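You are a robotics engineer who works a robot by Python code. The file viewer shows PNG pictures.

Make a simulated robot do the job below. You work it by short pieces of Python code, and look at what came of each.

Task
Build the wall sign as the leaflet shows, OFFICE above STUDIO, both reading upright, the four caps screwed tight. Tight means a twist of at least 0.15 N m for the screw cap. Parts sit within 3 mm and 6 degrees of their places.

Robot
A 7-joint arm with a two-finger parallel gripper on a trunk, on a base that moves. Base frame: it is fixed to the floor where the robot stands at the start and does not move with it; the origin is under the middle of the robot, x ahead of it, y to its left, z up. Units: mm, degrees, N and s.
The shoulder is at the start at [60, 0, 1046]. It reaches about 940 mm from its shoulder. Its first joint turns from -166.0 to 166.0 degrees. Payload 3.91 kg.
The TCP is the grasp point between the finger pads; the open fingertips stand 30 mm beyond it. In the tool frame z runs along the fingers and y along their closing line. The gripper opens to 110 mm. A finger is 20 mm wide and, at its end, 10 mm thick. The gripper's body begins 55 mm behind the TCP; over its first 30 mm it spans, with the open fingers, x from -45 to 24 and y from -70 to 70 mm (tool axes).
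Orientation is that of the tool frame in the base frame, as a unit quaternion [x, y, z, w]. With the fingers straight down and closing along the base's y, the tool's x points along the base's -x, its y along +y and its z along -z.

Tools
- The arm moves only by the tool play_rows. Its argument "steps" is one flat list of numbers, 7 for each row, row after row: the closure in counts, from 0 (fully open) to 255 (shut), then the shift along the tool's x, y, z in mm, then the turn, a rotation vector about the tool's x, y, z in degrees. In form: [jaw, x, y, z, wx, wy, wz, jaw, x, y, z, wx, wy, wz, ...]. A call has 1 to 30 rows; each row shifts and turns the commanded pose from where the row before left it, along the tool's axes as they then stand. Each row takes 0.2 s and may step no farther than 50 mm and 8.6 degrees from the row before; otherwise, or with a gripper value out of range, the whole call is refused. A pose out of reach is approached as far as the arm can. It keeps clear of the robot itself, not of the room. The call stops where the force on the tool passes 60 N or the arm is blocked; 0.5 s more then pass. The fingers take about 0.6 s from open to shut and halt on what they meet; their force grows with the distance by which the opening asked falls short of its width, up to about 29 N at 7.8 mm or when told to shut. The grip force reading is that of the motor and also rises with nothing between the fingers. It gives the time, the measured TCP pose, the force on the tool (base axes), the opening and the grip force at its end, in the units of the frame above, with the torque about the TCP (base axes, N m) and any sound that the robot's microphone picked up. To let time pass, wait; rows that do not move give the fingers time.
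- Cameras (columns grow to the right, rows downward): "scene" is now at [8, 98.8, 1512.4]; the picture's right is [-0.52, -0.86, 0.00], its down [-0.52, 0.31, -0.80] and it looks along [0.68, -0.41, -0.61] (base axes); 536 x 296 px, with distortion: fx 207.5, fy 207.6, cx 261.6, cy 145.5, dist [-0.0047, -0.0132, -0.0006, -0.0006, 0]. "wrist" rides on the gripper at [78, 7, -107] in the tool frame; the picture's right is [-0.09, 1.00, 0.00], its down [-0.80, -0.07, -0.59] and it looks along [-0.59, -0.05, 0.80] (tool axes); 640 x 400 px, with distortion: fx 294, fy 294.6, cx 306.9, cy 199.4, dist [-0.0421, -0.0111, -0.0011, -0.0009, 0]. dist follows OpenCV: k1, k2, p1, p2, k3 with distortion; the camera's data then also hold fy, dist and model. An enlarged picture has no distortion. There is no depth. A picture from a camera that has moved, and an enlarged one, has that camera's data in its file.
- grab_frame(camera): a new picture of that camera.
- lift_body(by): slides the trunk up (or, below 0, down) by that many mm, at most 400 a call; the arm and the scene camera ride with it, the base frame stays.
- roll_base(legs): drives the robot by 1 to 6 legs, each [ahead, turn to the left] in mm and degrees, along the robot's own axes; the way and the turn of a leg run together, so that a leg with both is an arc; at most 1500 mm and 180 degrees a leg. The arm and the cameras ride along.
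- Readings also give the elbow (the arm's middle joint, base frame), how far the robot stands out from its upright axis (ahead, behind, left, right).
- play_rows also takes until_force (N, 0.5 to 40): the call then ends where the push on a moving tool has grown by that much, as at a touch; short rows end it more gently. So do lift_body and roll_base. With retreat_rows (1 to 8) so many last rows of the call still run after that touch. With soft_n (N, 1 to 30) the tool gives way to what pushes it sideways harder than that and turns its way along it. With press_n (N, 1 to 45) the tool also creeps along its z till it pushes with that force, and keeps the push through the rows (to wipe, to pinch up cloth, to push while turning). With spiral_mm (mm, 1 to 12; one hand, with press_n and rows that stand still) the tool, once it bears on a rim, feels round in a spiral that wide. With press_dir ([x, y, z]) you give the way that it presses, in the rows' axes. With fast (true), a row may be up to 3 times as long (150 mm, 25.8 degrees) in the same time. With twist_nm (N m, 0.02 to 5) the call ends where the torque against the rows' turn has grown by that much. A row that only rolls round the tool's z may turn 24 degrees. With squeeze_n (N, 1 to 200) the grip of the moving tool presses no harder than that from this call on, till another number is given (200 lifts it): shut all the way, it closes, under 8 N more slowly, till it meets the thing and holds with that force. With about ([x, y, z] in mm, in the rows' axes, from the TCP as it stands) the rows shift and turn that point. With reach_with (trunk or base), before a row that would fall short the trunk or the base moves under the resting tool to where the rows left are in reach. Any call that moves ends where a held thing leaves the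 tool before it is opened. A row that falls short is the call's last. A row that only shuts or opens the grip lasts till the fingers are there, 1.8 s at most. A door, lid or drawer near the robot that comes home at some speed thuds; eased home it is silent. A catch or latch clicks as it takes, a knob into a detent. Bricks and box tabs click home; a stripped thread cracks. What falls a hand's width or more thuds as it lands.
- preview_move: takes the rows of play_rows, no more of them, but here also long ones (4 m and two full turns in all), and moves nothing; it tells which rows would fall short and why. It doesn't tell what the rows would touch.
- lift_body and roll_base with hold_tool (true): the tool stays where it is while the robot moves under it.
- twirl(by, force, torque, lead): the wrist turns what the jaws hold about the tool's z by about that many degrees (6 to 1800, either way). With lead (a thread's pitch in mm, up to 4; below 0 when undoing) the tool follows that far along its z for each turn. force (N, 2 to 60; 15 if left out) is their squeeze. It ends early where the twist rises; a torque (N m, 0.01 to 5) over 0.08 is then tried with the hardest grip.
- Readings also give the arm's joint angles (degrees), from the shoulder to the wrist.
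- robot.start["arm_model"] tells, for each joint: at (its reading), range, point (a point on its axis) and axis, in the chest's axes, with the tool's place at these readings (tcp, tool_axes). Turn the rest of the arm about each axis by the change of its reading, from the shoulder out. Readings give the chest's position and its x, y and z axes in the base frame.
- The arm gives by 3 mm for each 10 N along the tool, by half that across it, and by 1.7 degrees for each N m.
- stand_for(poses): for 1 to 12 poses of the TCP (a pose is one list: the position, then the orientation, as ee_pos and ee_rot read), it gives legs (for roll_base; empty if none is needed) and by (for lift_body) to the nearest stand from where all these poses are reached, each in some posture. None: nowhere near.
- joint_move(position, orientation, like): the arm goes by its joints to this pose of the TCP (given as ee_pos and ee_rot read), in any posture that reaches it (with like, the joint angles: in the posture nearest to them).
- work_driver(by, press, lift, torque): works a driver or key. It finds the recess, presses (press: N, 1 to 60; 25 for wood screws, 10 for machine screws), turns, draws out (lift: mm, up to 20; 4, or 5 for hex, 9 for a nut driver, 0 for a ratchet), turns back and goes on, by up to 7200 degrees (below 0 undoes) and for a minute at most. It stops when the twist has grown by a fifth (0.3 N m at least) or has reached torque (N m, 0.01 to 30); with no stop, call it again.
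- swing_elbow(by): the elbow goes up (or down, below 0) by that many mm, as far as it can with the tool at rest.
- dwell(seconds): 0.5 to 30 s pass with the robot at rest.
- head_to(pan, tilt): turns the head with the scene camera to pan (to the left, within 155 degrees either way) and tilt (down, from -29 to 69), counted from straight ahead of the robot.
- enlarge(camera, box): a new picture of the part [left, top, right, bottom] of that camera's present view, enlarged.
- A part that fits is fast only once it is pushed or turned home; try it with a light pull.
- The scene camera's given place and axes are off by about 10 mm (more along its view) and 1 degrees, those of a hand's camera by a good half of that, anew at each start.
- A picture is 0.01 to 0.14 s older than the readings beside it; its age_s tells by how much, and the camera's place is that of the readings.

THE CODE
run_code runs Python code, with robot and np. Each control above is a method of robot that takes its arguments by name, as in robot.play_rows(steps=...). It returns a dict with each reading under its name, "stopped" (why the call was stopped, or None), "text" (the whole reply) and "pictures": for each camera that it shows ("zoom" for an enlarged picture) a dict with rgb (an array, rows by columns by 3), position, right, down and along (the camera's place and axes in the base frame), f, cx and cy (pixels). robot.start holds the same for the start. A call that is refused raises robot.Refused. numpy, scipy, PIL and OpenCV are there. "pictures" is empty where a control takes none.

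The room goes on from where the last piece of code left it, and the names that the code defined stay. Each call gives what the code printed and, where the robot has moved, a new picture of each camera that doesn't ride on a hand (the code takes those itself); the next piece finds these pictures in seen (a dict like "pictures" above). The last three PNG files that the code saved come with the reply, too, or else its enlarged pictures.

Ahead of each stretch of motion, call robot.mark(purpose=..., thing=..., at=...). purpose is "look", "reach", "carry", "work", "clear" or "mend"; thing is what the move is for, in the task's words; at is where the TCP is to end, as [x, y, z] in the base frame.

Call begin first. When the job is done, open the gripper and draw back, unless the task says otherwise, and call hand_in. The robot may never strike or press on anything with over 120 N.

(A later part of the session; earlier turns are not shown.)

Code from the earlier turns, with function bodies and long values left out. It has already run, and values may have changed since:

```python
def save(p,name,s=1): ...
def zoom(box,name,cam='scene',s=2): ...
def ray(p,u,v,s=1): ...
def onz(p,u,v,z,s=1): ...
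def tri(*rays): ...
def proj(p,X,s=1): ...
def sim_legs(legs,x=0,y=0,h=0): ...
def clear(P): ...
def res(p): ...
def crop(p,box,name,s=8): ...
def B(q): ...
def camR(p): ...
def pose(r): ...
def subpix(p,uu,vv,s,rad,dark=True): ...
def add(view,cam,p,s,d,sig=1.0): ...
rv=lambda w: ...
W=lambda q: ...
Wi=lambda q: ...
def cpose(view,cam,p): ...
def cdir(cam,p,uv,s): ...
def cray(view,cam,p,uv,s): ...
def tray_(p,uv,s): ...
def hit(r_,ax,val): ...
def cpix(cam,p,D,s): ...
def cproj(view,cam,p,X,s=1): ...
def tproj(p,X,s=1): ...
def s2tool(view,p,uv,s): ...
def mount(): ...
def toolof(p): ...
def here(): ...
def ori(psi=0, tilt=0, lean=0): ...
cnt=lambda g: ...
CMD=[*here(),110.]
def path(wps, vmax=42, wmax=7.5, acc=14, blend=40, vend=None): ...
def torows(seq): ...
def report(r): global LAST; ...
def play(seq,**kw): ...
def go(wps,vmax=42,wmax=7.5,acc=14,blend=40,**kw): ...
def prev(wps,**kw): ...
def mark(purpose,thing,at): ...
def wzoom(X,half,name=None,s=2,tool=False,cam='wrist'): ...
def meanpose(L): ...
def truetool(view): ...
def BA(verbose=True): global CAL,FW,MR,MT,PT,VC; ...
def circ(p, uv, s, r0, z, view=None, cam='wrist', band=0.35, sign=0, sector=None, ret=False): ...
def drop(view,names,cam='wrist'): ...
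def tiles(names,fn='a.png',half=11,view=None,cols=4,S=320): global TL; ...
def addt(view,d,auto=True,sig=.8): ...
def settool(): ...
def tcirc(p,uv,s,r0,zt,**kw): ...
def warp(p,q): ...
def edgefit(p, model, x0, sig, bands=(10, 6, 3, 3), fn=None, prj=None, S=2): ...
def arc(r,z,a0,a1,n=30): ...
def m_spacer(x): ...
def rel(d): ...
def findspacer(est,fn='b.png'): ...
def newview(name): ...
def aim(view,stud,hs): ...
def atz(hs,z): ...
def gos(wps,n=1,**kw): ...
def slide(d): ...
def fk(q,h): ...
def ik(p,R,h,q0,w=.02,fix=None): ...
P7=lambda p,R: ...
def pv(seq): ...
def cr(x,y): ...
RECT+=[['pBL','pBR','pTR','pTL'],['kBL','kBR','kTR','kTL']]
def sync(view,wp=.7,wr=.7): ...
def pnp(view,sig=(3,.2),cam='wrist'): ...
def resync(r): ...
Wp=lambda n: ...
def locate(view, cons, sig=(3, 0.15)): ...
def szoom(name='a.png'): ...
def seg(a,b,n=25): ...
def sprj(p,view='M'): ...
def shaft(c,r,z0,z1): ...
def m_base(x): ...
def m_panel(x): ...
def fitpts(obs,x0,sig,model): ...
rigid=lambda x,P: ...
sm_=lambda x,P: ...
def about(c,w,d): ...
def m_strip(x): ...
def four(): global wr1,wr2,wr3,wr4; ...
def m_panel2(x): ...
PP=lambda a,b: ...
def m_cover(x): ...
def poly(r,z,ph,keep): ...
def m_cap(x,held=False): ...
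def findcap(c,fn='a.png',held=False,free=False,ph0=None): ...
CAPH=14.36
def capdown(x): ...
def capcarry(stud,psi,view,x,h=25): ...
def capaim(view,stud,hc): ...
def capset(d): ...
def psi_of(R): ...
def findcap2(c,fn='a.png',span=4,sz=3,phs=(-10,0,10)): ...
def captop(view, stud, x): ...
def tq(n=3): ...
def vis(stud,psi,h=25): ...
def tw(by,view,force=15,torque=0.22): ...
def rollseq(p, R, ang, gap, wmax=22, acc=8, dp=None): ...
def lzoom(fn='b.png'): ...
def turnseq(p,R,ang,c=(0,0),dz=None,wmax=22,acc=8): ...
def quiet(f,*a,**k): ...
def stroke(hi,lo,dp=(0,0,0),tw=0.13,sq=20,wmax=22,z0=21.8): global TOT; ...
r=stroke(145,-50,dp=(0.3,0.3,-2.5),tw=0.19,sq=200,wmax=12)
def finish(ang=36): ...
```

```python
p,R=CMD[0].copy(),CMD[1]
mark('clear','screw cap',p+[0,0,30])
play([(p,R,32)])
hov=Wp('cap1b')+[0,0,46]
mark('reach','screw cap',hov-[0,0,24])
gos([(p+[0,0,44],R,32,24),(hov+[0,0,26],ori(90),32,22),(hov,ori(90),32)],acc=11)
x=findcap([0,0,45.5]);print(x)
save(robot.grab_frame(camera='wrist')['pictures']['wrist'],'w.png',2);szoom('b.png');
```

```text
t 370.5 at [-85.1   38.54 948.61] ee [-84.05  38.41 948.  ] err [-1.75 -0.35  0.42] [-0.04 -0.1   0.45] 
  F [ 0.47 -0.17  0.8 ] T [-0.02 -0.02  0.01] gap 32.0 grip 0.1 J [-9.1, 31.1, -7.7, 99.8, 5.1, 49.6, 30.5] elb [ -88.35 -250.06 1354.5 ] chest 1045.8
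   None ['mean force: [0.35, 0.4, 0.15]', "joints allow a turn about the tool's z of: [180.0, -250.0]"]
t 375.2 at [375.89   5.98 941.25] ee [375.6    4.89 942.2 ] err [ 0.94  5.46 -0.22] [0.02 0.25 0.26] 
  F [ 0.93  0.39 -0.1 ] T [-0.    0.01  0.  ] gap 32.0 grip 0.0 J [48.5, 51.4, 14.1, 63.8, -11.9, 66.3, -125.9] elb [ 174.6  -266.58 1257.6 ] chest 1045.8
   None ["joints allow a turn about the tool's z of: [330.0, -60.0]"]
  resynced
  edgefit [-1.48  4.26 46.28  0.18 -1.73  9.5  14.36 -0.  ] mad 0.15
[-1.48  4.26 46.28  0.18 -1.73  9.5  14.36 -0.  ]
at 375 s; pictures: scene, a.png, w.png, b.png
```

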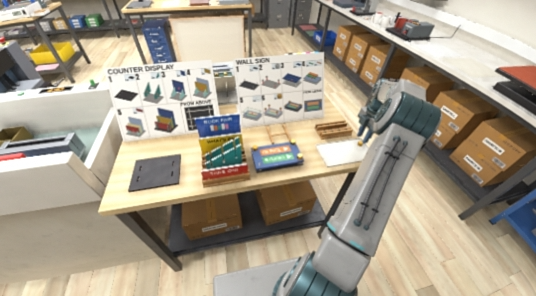

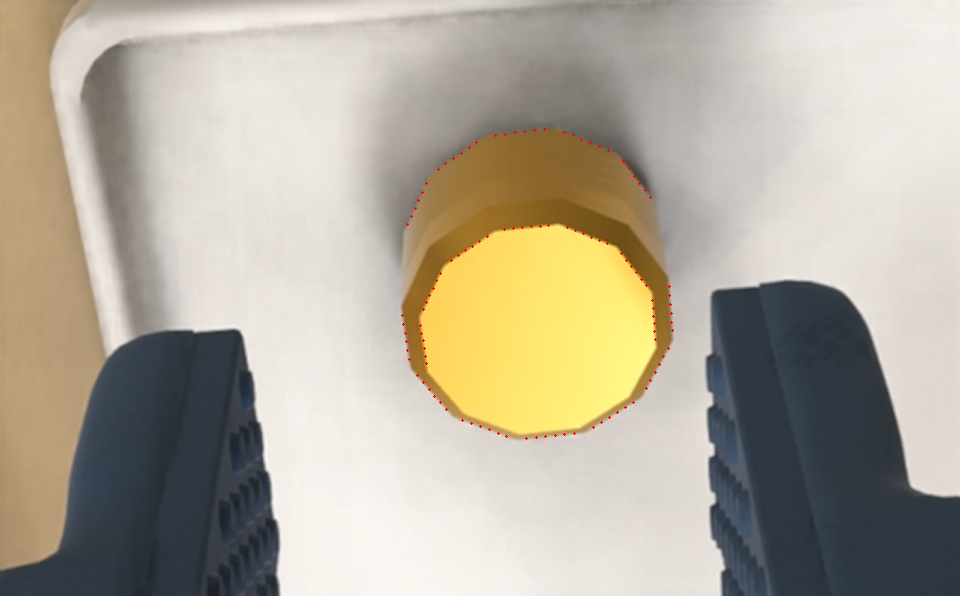

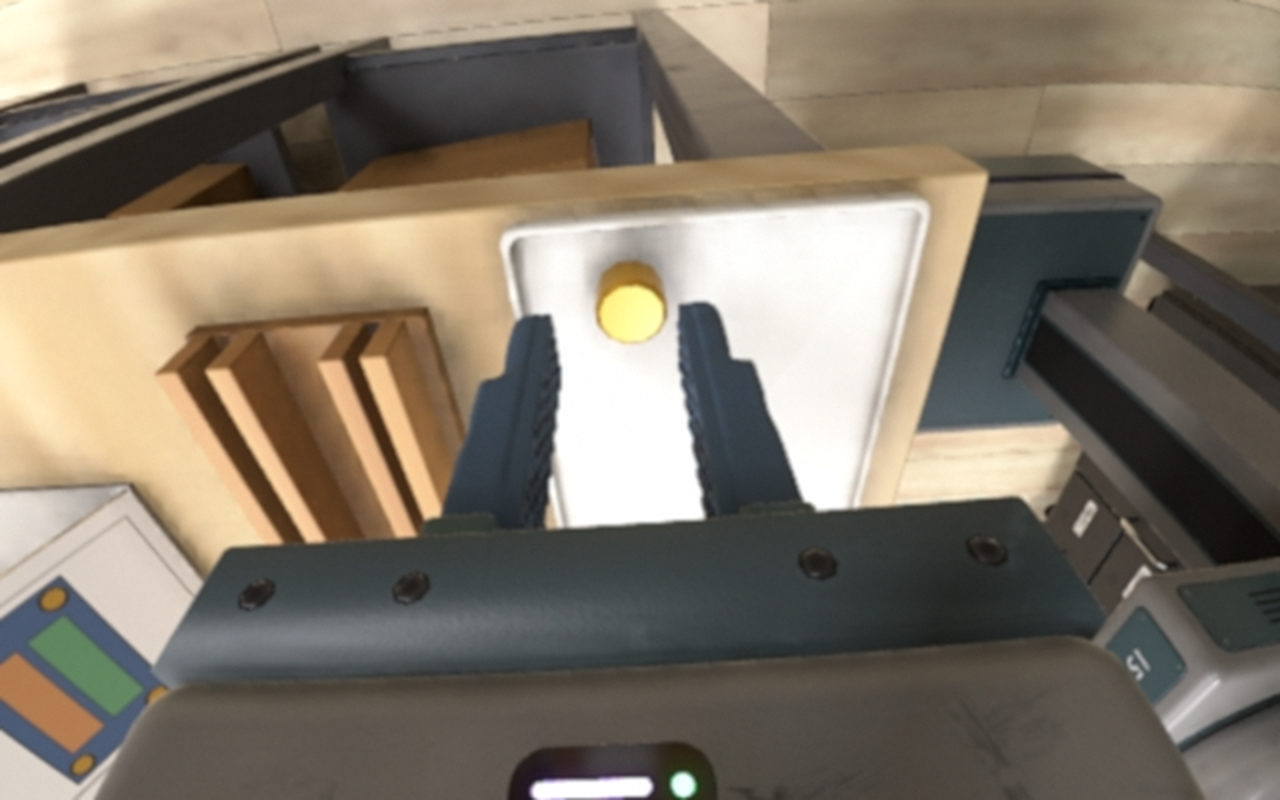

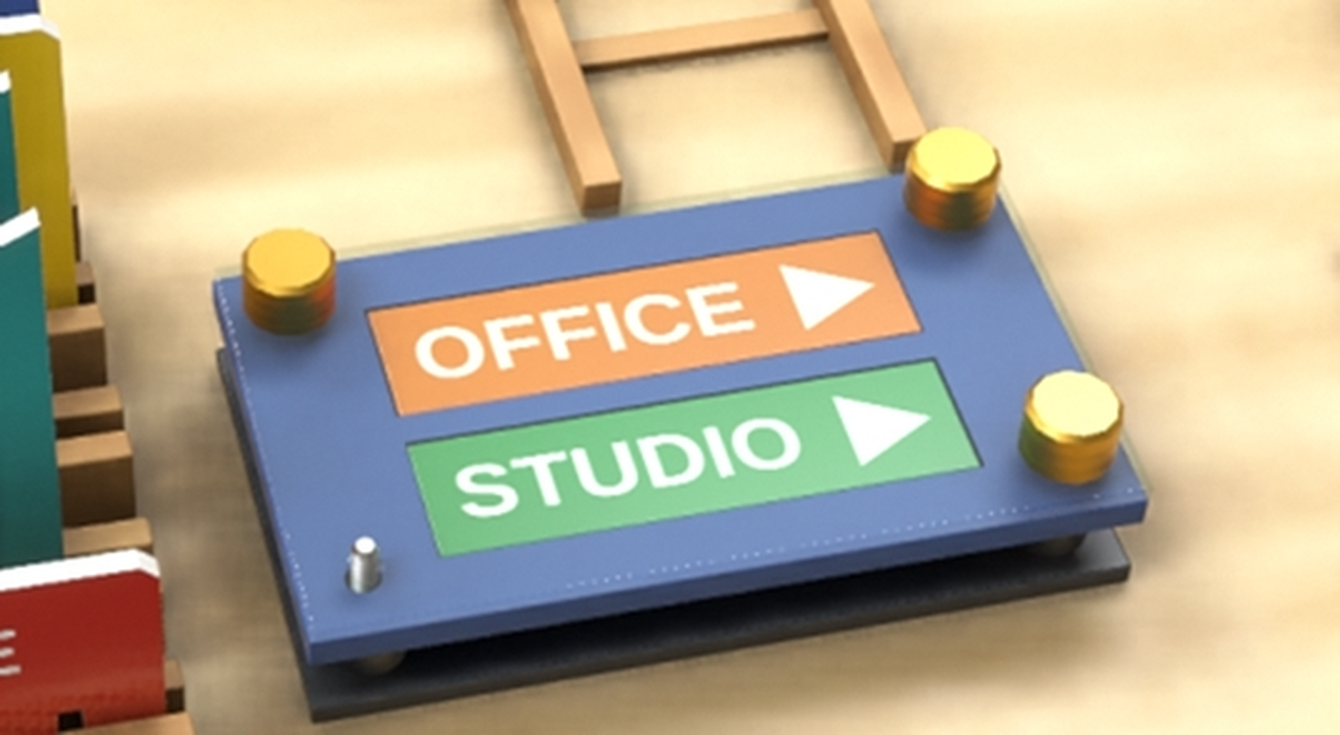

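```python
c0=Wp('studFL')
for n in RECT[0]+[k for k in PT if k.startswith('q')]:
    PT[n]=Wi(c0+[-1.1,-2.7,0]+rv([0,0,.7])@(Wp(n)-c0))
x[0]*=.8
x=capdown(x);print(x)
```

```text
t 376.3 at [373.3   -0.81 915.51] ee [374.1  -0.4 916.4] err [-1.32 -2.52 -1.47] [-0.16 -0.09  0.45] 
  F [ 0.49 -0.58  0.  ] T [-0.03 -0.03 -0.01] gap 32.0 grip 0.0 J [49.0, 52.3, 14.3, 66.6, -12.7, 62.7, -127.5] elb [ 178.13 -264.12 1249.4 ] chest 1045.8
   None ["joints allow a turn about the tool's z of: [330.0, -60.0]"]
  edgefit [ 0.43 -0.45 19.89  0.22  0.42  9.5  14.36  0.05] mad 0.18
[ 0.43 -0.45 19.89  0.22  0.42  9.5  14.36  0.05]
at 376 s; pictures: scene, a.png
```

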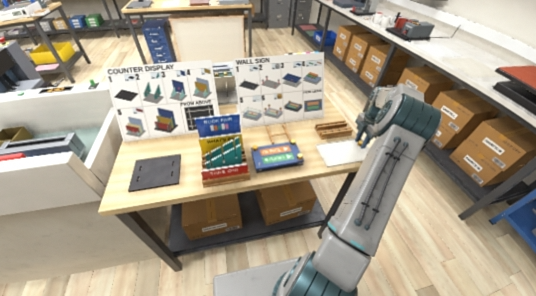

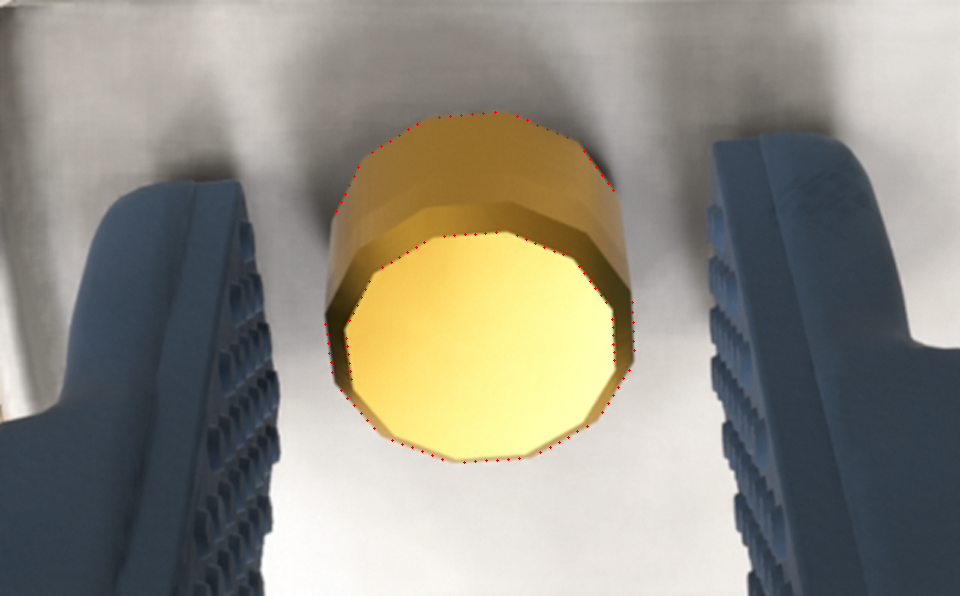

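```python
CMD[0]=CMD[0]+np.array([-.6,-1.6,-1.2]);CMD[1]=rv([-.1,-.05,.3])@CMD[1]
x[2]=20.3;x[0]=.2
hc=capcarry('studFL',130,'Y3',x,h=27);print(hc)
tiles(['studFL','qgFL','qgBL','qoFL','qoBL'],'c.png',view='Y3',cols=5)
z=lzoom()
```

```text
t 377.8 at [373.68  -0.51 915.63] ee [374.45  -0.18 916.5 ] err [-0.34 -0.63 -0.14] [-0.08 -0.02  0.15] 
  F [-0.24  0.76  1.3 ] T [ 0.01  0.04 -0.02] gap 21.4 grip 17.9 J [49.0, 52.3, 14.3, 66.4, -12.7, 62.8, -127.5] elb [ 178.13 -264.12 1249.4 ] chest 1045.8
   None ['mean force: [0.07, -0.13, -0.03]', "joints allow a turn about the tool's z of: [330.0, -60.0]"]
t 381.5 at [-83.49 -42.39 977.85] ee [-83.54 -43.42 979.  ] err [ 0.05 -1.32 -1.62] [0.03 0.06 0.05] 
  F [0.99 0.52 0.  ] T [ 0.02 -0.    0.02] gap 21.4 grip 17.5 J [23.0, 20.8, 31.8, 115.0, -14.5, 48.0, -114.0] elb [ -14.09 -322.9  1389.8 ] chest 1045.8
   None ["joints allow a turn about the tool's z of: [360.0, -100.0]"]
  edgefit [-0.1  -0.08 20.53  1.31  0.44  9.61 14.36 -0.33] mad 0.19
[-0.1  -0.08 20.53  1.31  0.44  9.61 14.36 -0.33]
at 381 s; pictures: scene, a.png, c.png, b.png
```

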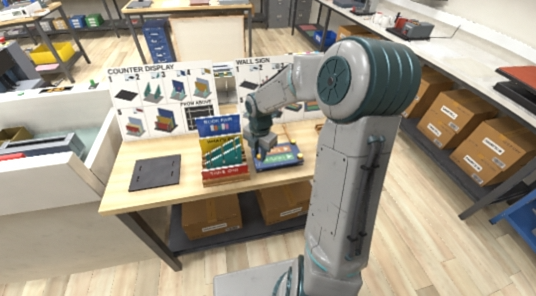

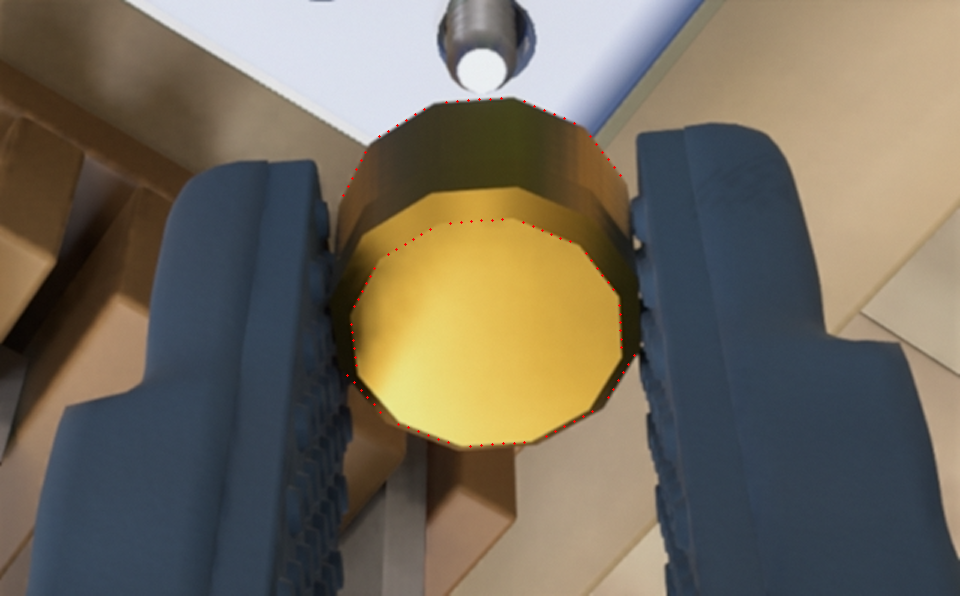

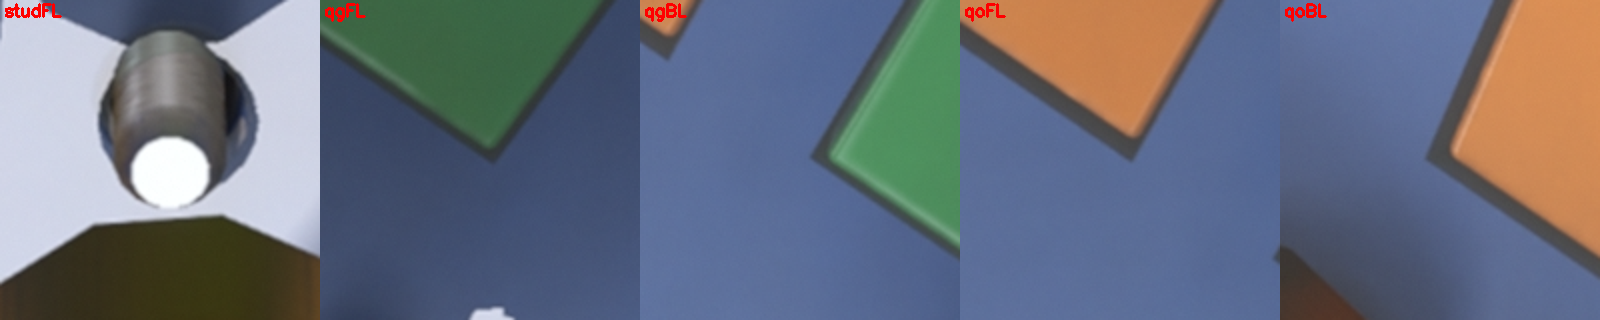

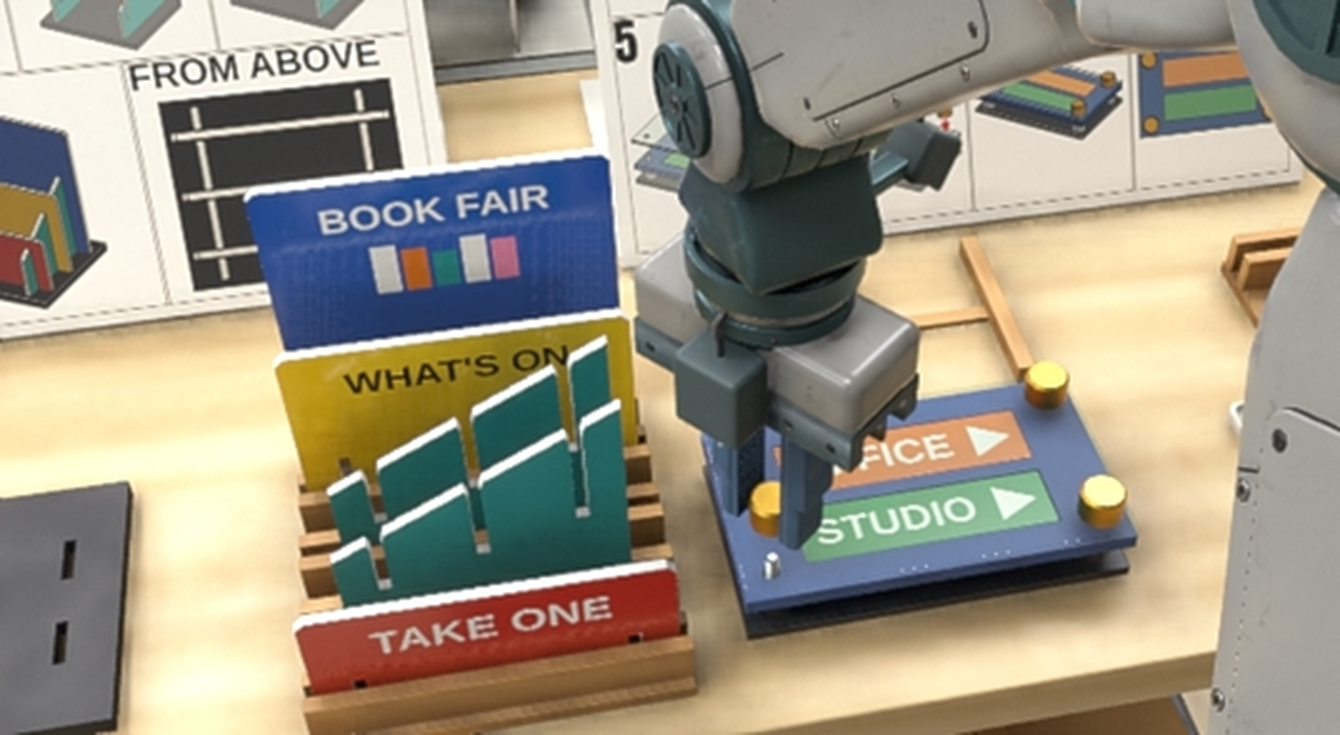

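```python
addt('Y3',{'studFL':(170,172)});addt('Y3',{'qgFL':(494,164),'qgBL':(809,156),'qoFL':(1132,162),'qoBL':(1425,158)},auto=False,sig=2)
t,Rt=pnp('Y3',sig=(2,.3))
hc=np.array([0.45,-0.04,19.7,0.3,0,9.5,CAPH,0])
d=capaim('Y3','studFL',hc)
```

```text
circ [654 416] [653.91 416.03] r 2.01 mad 0.02 [-83.1  -42.02 917.8 ]
  pnp [-0.58  0.03 -2.74] [-0.05  0.07 -0.08] {'studFL': [0.5, -0.3], 'qgFL': [-0.2, 0.5], 'qgBL': [-1.1, 1.7], 'qoFL': [-2.5, -0.4], 'qoBL': [2.0, -0.7]}
  true [-84.31 -41.65 976.5 ] true-cmd [-0.77 -0.58 -2.97] [-0.01  0.1  -0.03]
cap to stud [  0.61   0.34 -24.63]
at 381 s; pictures: none, as the robot has not moved
```

```python
CMD[0]=np.array([-84.0,-41.8,978.2])
q0=capset(np.array([0.15,0,-26.3]))
h2=findcap([hc[0],0,hc[2]],held=True,ph0=0);z=lzoom()
```

```text
t 384.4 at [-83.48 -42.04 949.55] ee [-84.18 -42.05 950.  ] err [ 0.37 -0.24  5.65] [-0.01  0.04  0.05] 
  F [0.27 0.82 0.9 ] T [-0.    0.01  0.  ] gap 21.4 grip 17.4 J [21.6, 23.7, 30.4, 116.4, -17.0, 44.1, -111.9] elb [  -7.87 -300.45 1382.2 ] chest 1045.8
   stopped in row 12: the force on the tool changed by as much as was asked; the commanded pose now lies on the row's line, as far along as the tool got ["joints allow a turn about the tool's z of: [360.0, -100.0]", "stopped in row 12: the force on the tool changed by as much as was asked; the commanded pose now lies on the row's line, as far along as the tool got"]
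  resynced
sank below the stud tip by about 2.351576713125155
  edgefit [-0.43 -0.06 20.43  1.1  -0.8   9.6  14.36 -0.06] mad 0.18
at 384 s; pictures: scene, a.png, b.png
```

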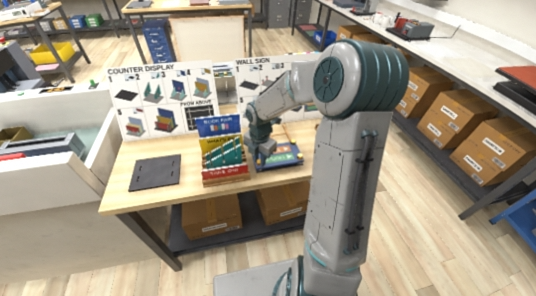

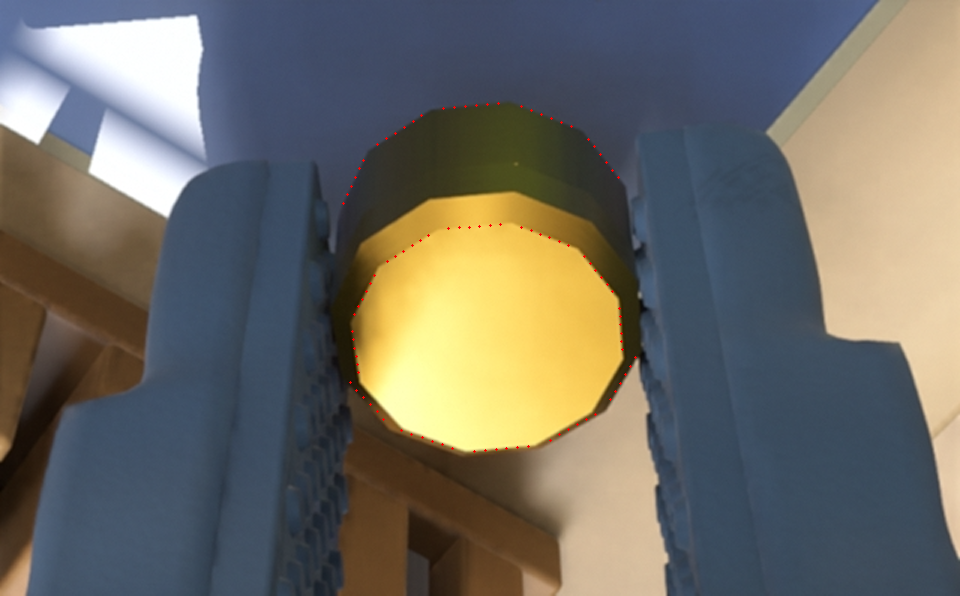

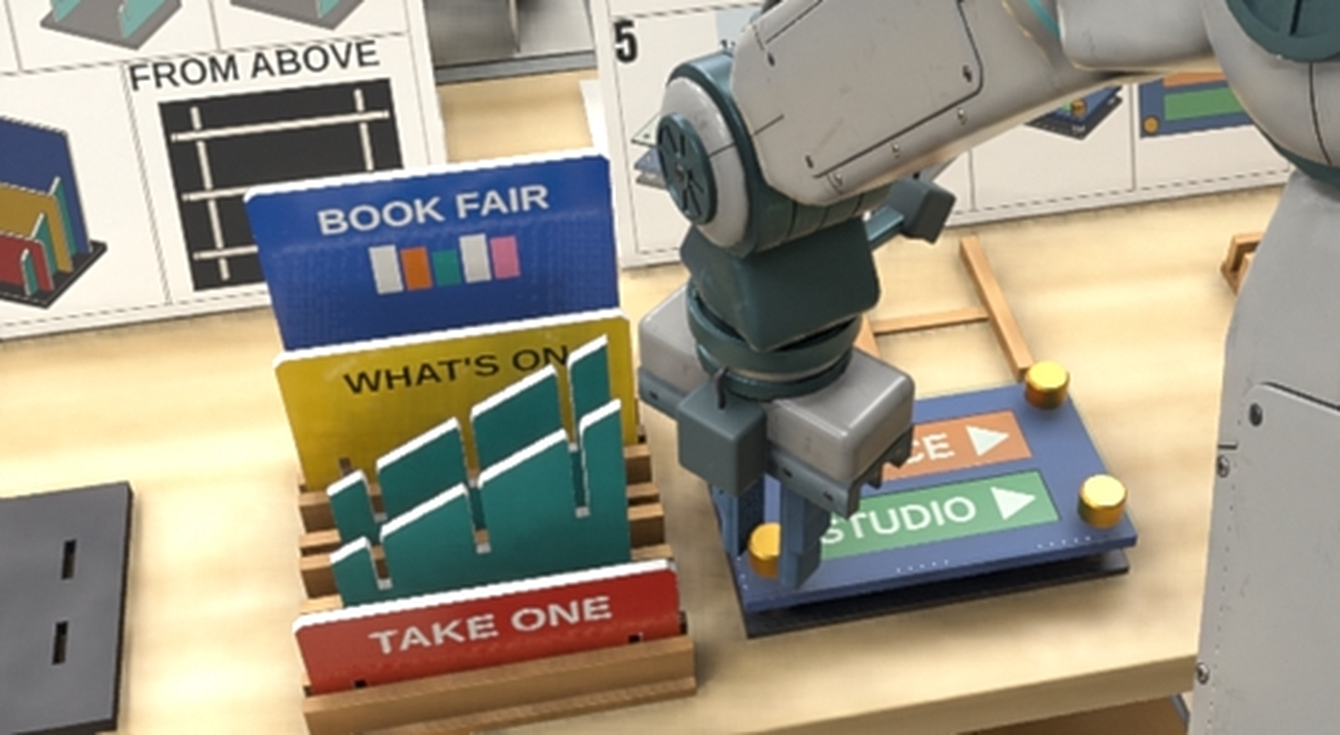

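```python
mark('work','screw cap',CMD[0]-[0,0,3])
p,R=CMD[0].copy(),CMD[1]
r=play(turnseq(p,R,psi_of(R)-23,c=(0,0),dz=.6,wmax=18),twist_nm=0.12);assert not r['stopped']
TOT=107;z=lzoom('c.png')
for i in range(3):
    r=stroke(130,23,z0=20)
    if r['stopped']: break
z=lzoom();print(CMD[0],here()[0])
```

```text
t 386.6 at [-81.6  -40.9  948.86] ee [-83.61 -40.51 949.8 ] err [ 2.25  0.9  -0.08] [ 0.22 -0.29 -0.2 ] 
  F [1.44 3.8  0.8 ] T [0.04 0.   0.03] gap 21.4 grip 16.8 J [1.3, 21.2, 6.1, 116.3, -3.9, 42.4, -16.4] elb [ -60.5  -306.33 1388.5 ] chest 1045.8
   None ["joints allow a turn about the tool's z of: [250.0, -210.0]"]
t 391.4 open [ -0.2   0.6  19.6 -14.1] ang 5.9 held [ -0.5  20.5 -13.9] tot 214 z 948.7 949.6 F [ 1.4  4.4 -0.6] Tz 0.02 None
t 396.8 open [-0.4 -0.1 19.7  3.3] ang 23.3 held [-1.1 20.1  3.5] tot 321 z 948.4 949.4 F [ 1.1  0.6 -0.6] Tz 0.02 None
t 401.9 open [ 0.3 -0.1 18.7 -9.6] ang 10.4 held [-0.6 20.6 -9.3] tot 428 z 948.1 949.7 F [0.2 3.1 0.4] Tz 0.01 None
[-83.57 -42.22 948.06] [-83.15 -40.78 949.24]
at 402 s; pictures: scene, c.png, a.png, b.png
```

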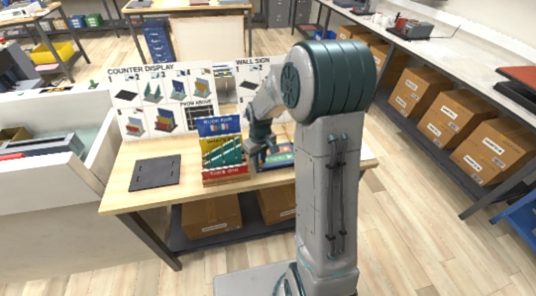

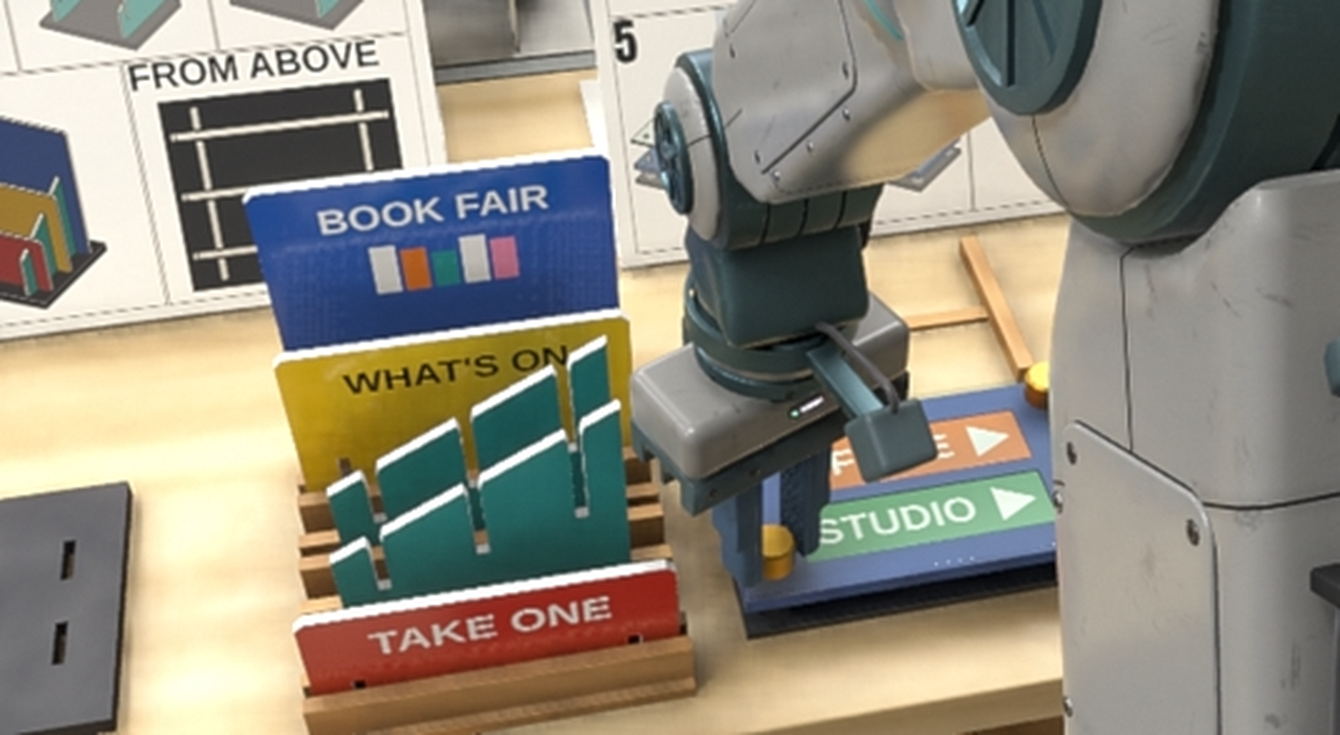

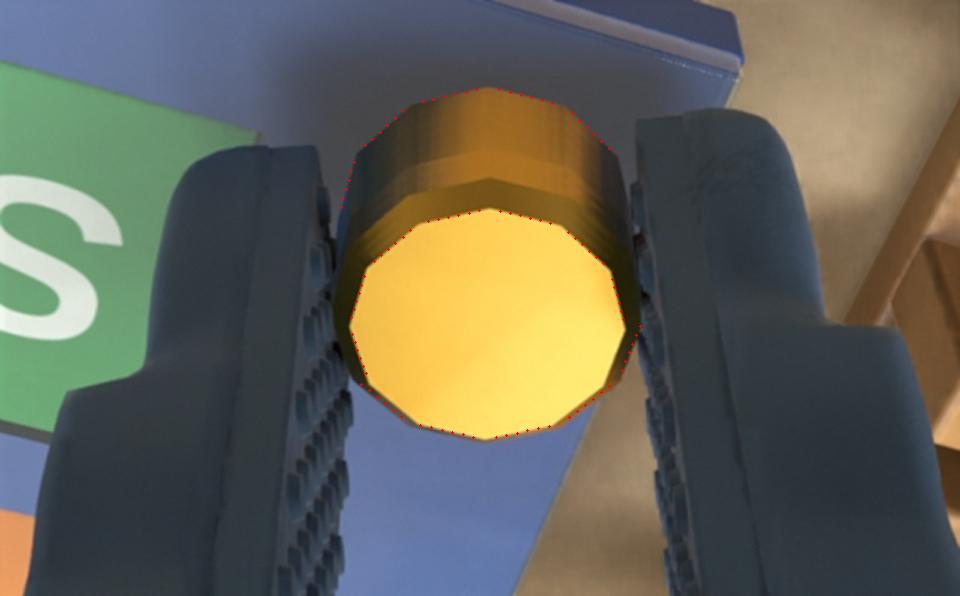

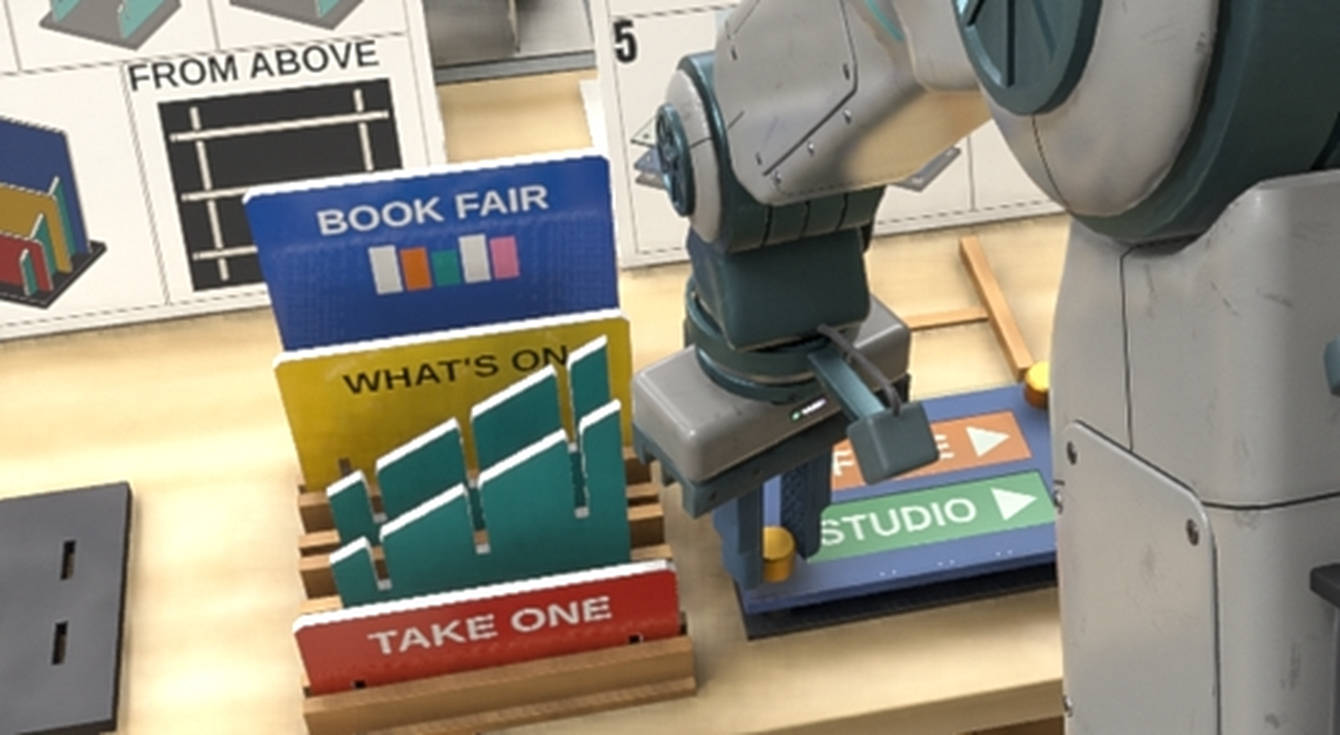

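```python
for i in range(9):
    e=W(LAST['ee_pos']);assert e[0]>-87.5
    CMD[0][2]=.6*CMD[0][2]+.4*e[2]
    r=stroke(130,23,z0=20.4,dp=(0,0.1,.3 if CMD[0][2]<947.2 else 0))
    if r['stopped']: break
z=lzoom();print(CMD[0],here()[0])
```

```text
t 407.1 open [-0.1 -0.1 20.6  8.2] ang 28.2 held [-0.7 21.3  8.4] tot 535 z 948.4 949.3 F [0.4 2.3 0.2] Tz -0.02 None
t 411.8 open [ 0.   0.9 19.8 -5.4] ang 14.6 held [-0.8 20.7 -4.1] tot 642 z 948.5 948.3 F [-3.4  1.4  0.3] Tz 0.03 None
t 416.8 open [-1.1  0.3 20.4 12.9] ang 2.9 held [-1.4 21.7 13.5] tot 749 z 948.1 949.6 F [-1.5  2.5  0.3] Tz 0.06 None
t 421.5 open [ 0.3 -0.7 20.6  1.1] ang 21.1 held [-0.4 21.2  0.9] tot 856 z 948.4 948.8 F [ 0.6  2.1 -0.1] Tz 0.03 None
t 426.2 open [ -0.2   0.9  20.6 -12.8] ang 7.2 held [  0.2  21.  -11.9] tot 963 z 948.3 948.4 F [-2.5  2.8  0.2] Tz 0.02 None
t 431.5 open [-0.9 -0.3 20.7  5.6] ang 25.6 held [-0.8 21.4  5.4] tot 1070 z 948.0 948.1 F [ 0.8  3.1 -0.6] Tz 0.02 None
t 436.6 open [ 0.8  0.2 21.4 -7.6] ang 12.4 held [-0.3 22.8 -8.2] tot 1177 z 947.8 947.8 F [-1.9  3.2 -0.3] Tz 0.04 None
t 441.6 open [-0.9  0.6 21.2  8.7] ang 28.7 held [-1.5 22.1  9.4] tot 1284 z 947.5 947.8 F [ 0.1 -0.9 -0.3] Tz 0.04 None
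t 446.7 open [-0.7 -0.5 21.8 -3.2] ang 16.8 held [-1.4 23.5 -3.4] tot 1391 z 947.3 948.7 F [ 0.7  3.1 -1.2] Tz 0.0 None
[-83.18 -44.55 947.31] [-81.82 -43.52 949.78]
at 447 s; pictures: scene, a.png, b.png
```

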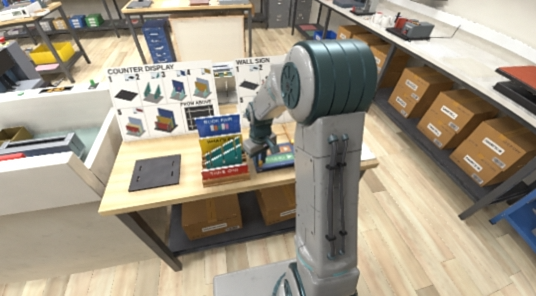

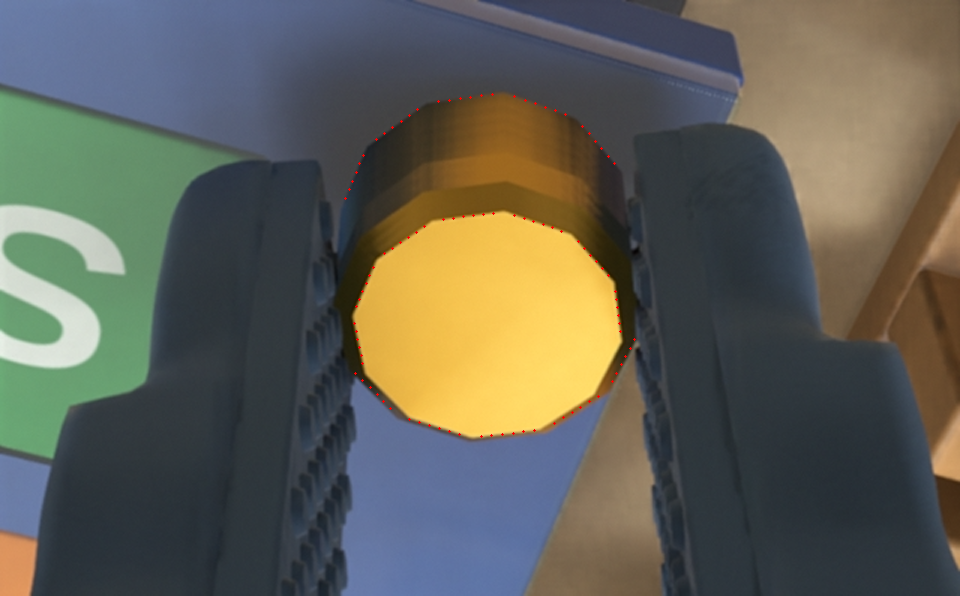

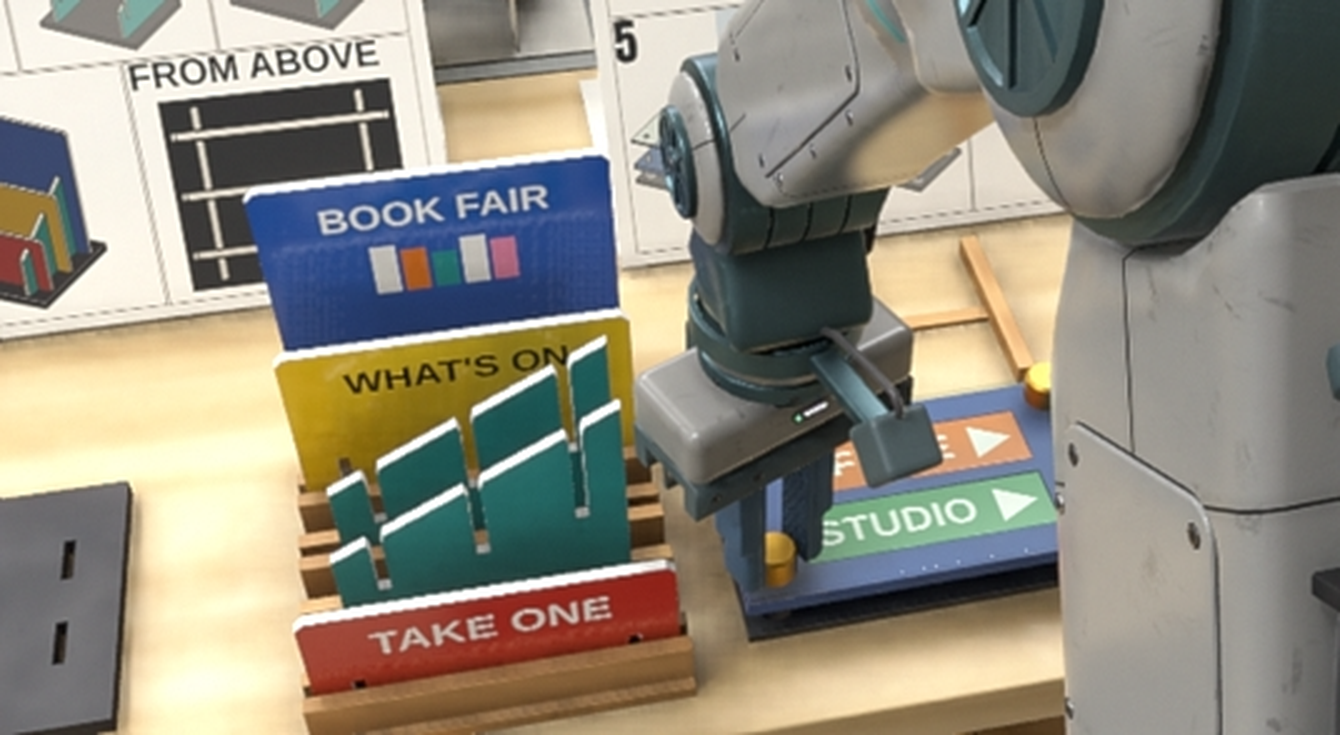

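```python
CMD[0][2]=948.6
r=stroke(130,28,dp=(0,0.3,-.6),tw=0.19,sq=200,wmax=8,z0=21.4)
print(psi_of(CMD[1]));z=lzoom()
```

```text
t 453.3 at [-82.27 -42.64 946.82] ee [-82.73 -44.01 948.7 ] err [ 0.23  0.68 -0.94] [ 0.04  0.   -0.01] 
  F [ 0.31 -0.32 -0.1 ] T [-0.04 -0.   -0.16] gap 20.6 grip 29.4 J [6.2, 21.4, 11.6, 116.8, -6.6, 42.1, -40.8] elb [ -50.78 -306.24 1386.4 ] chest 1045.8
   stopped in row 13: the torque grew by the amount asked; the commanded pose is now the measured one ["joints allow a turn about the tool's z of: [280.0, -180.0]", 'stopped in row 13: the torque grew by the amount asked; the commanded pose is now the measured one']
t 453.3 open [ 0.4  0.2 21.5 13.3] ang 3.3 held [ -1.6  22.8 -10.5] tot 1471 z 947.8 948.7 F [ 0.3 -0.3 -0.1] Tz -0.16 stopped in row 13: the torque grew by the amount asked; the commanded pose is now the measured one
49.5107087094865
at 453 s; pictures: scene, a.png, b.png
```

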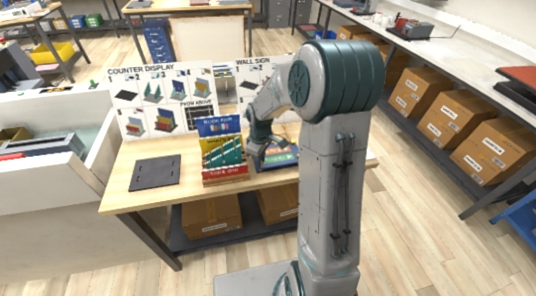

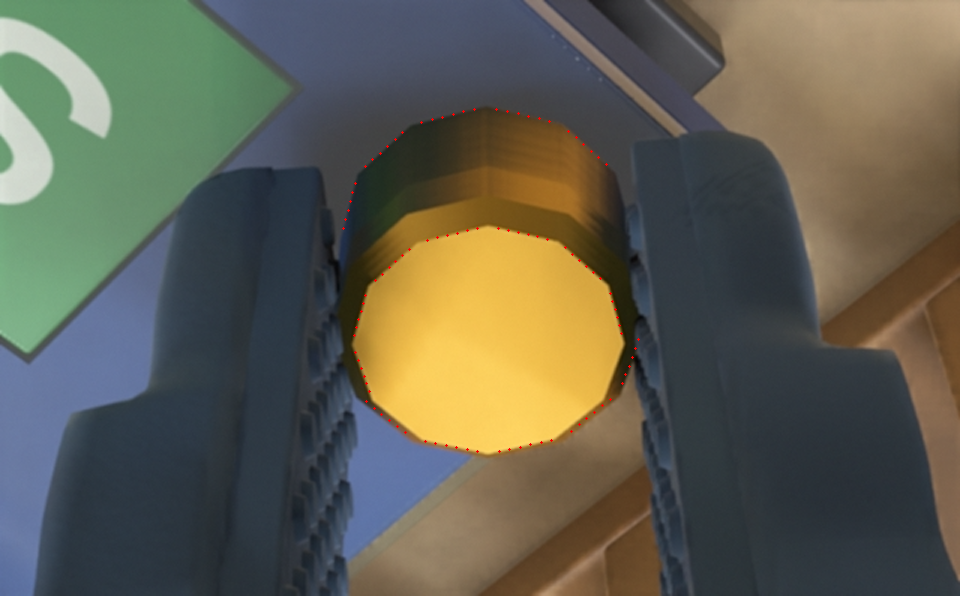

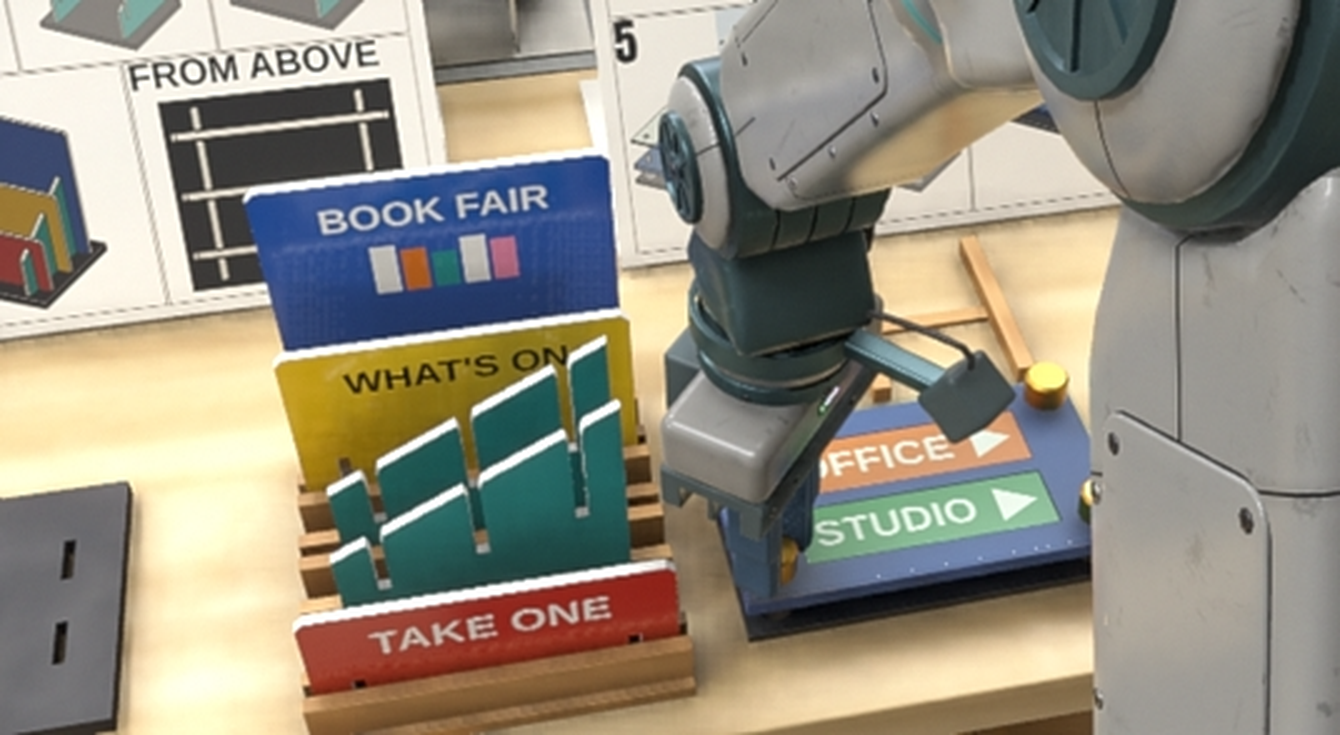

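```python
h=quiet(findcap,[-.6,0,21.6],held=True);a0=h[4]-psi_of(here()[1])
p,R=CMD[0].copy(),CMD[1]
r=play([(p,R@rv([0,0,a]),0) for a in (13,26)])
h=quiet(findcap,[-.6,0,21.6],held=True);a1=h[4]-psi_of(here()[1]);print('cap angle',a0%30,a1%30,h);z=lzoom()
```

```text
t 454.0 at [-83.82 -44.37 947.13] ee [-83.04 -43.69 948.6 ] err [-1.32 -1.04 -0.63] [-0.01 -0.22  0.55] 
  F [ 0.45  0.56 -1.6 ] T [ 0.01 -0.02  0.12] gap 21.2 grip 29.0 J [1.3, 21.2, 6.0, 116.7, -3.7, 42.1, -17.9] elb [ -61.05 -307.23 1386.  ] chest 1045.8
   None ["joints allow a turn about the tool's z of: [250.0, -210.0]"]
cap angle 0.18650494635227233 5.194928918392765 [-1.23 -0.11 22.54  1.18 -0.74  9.62 14.36 -0.36]
at 454 s; pictures: scene, a.png, b.png
```

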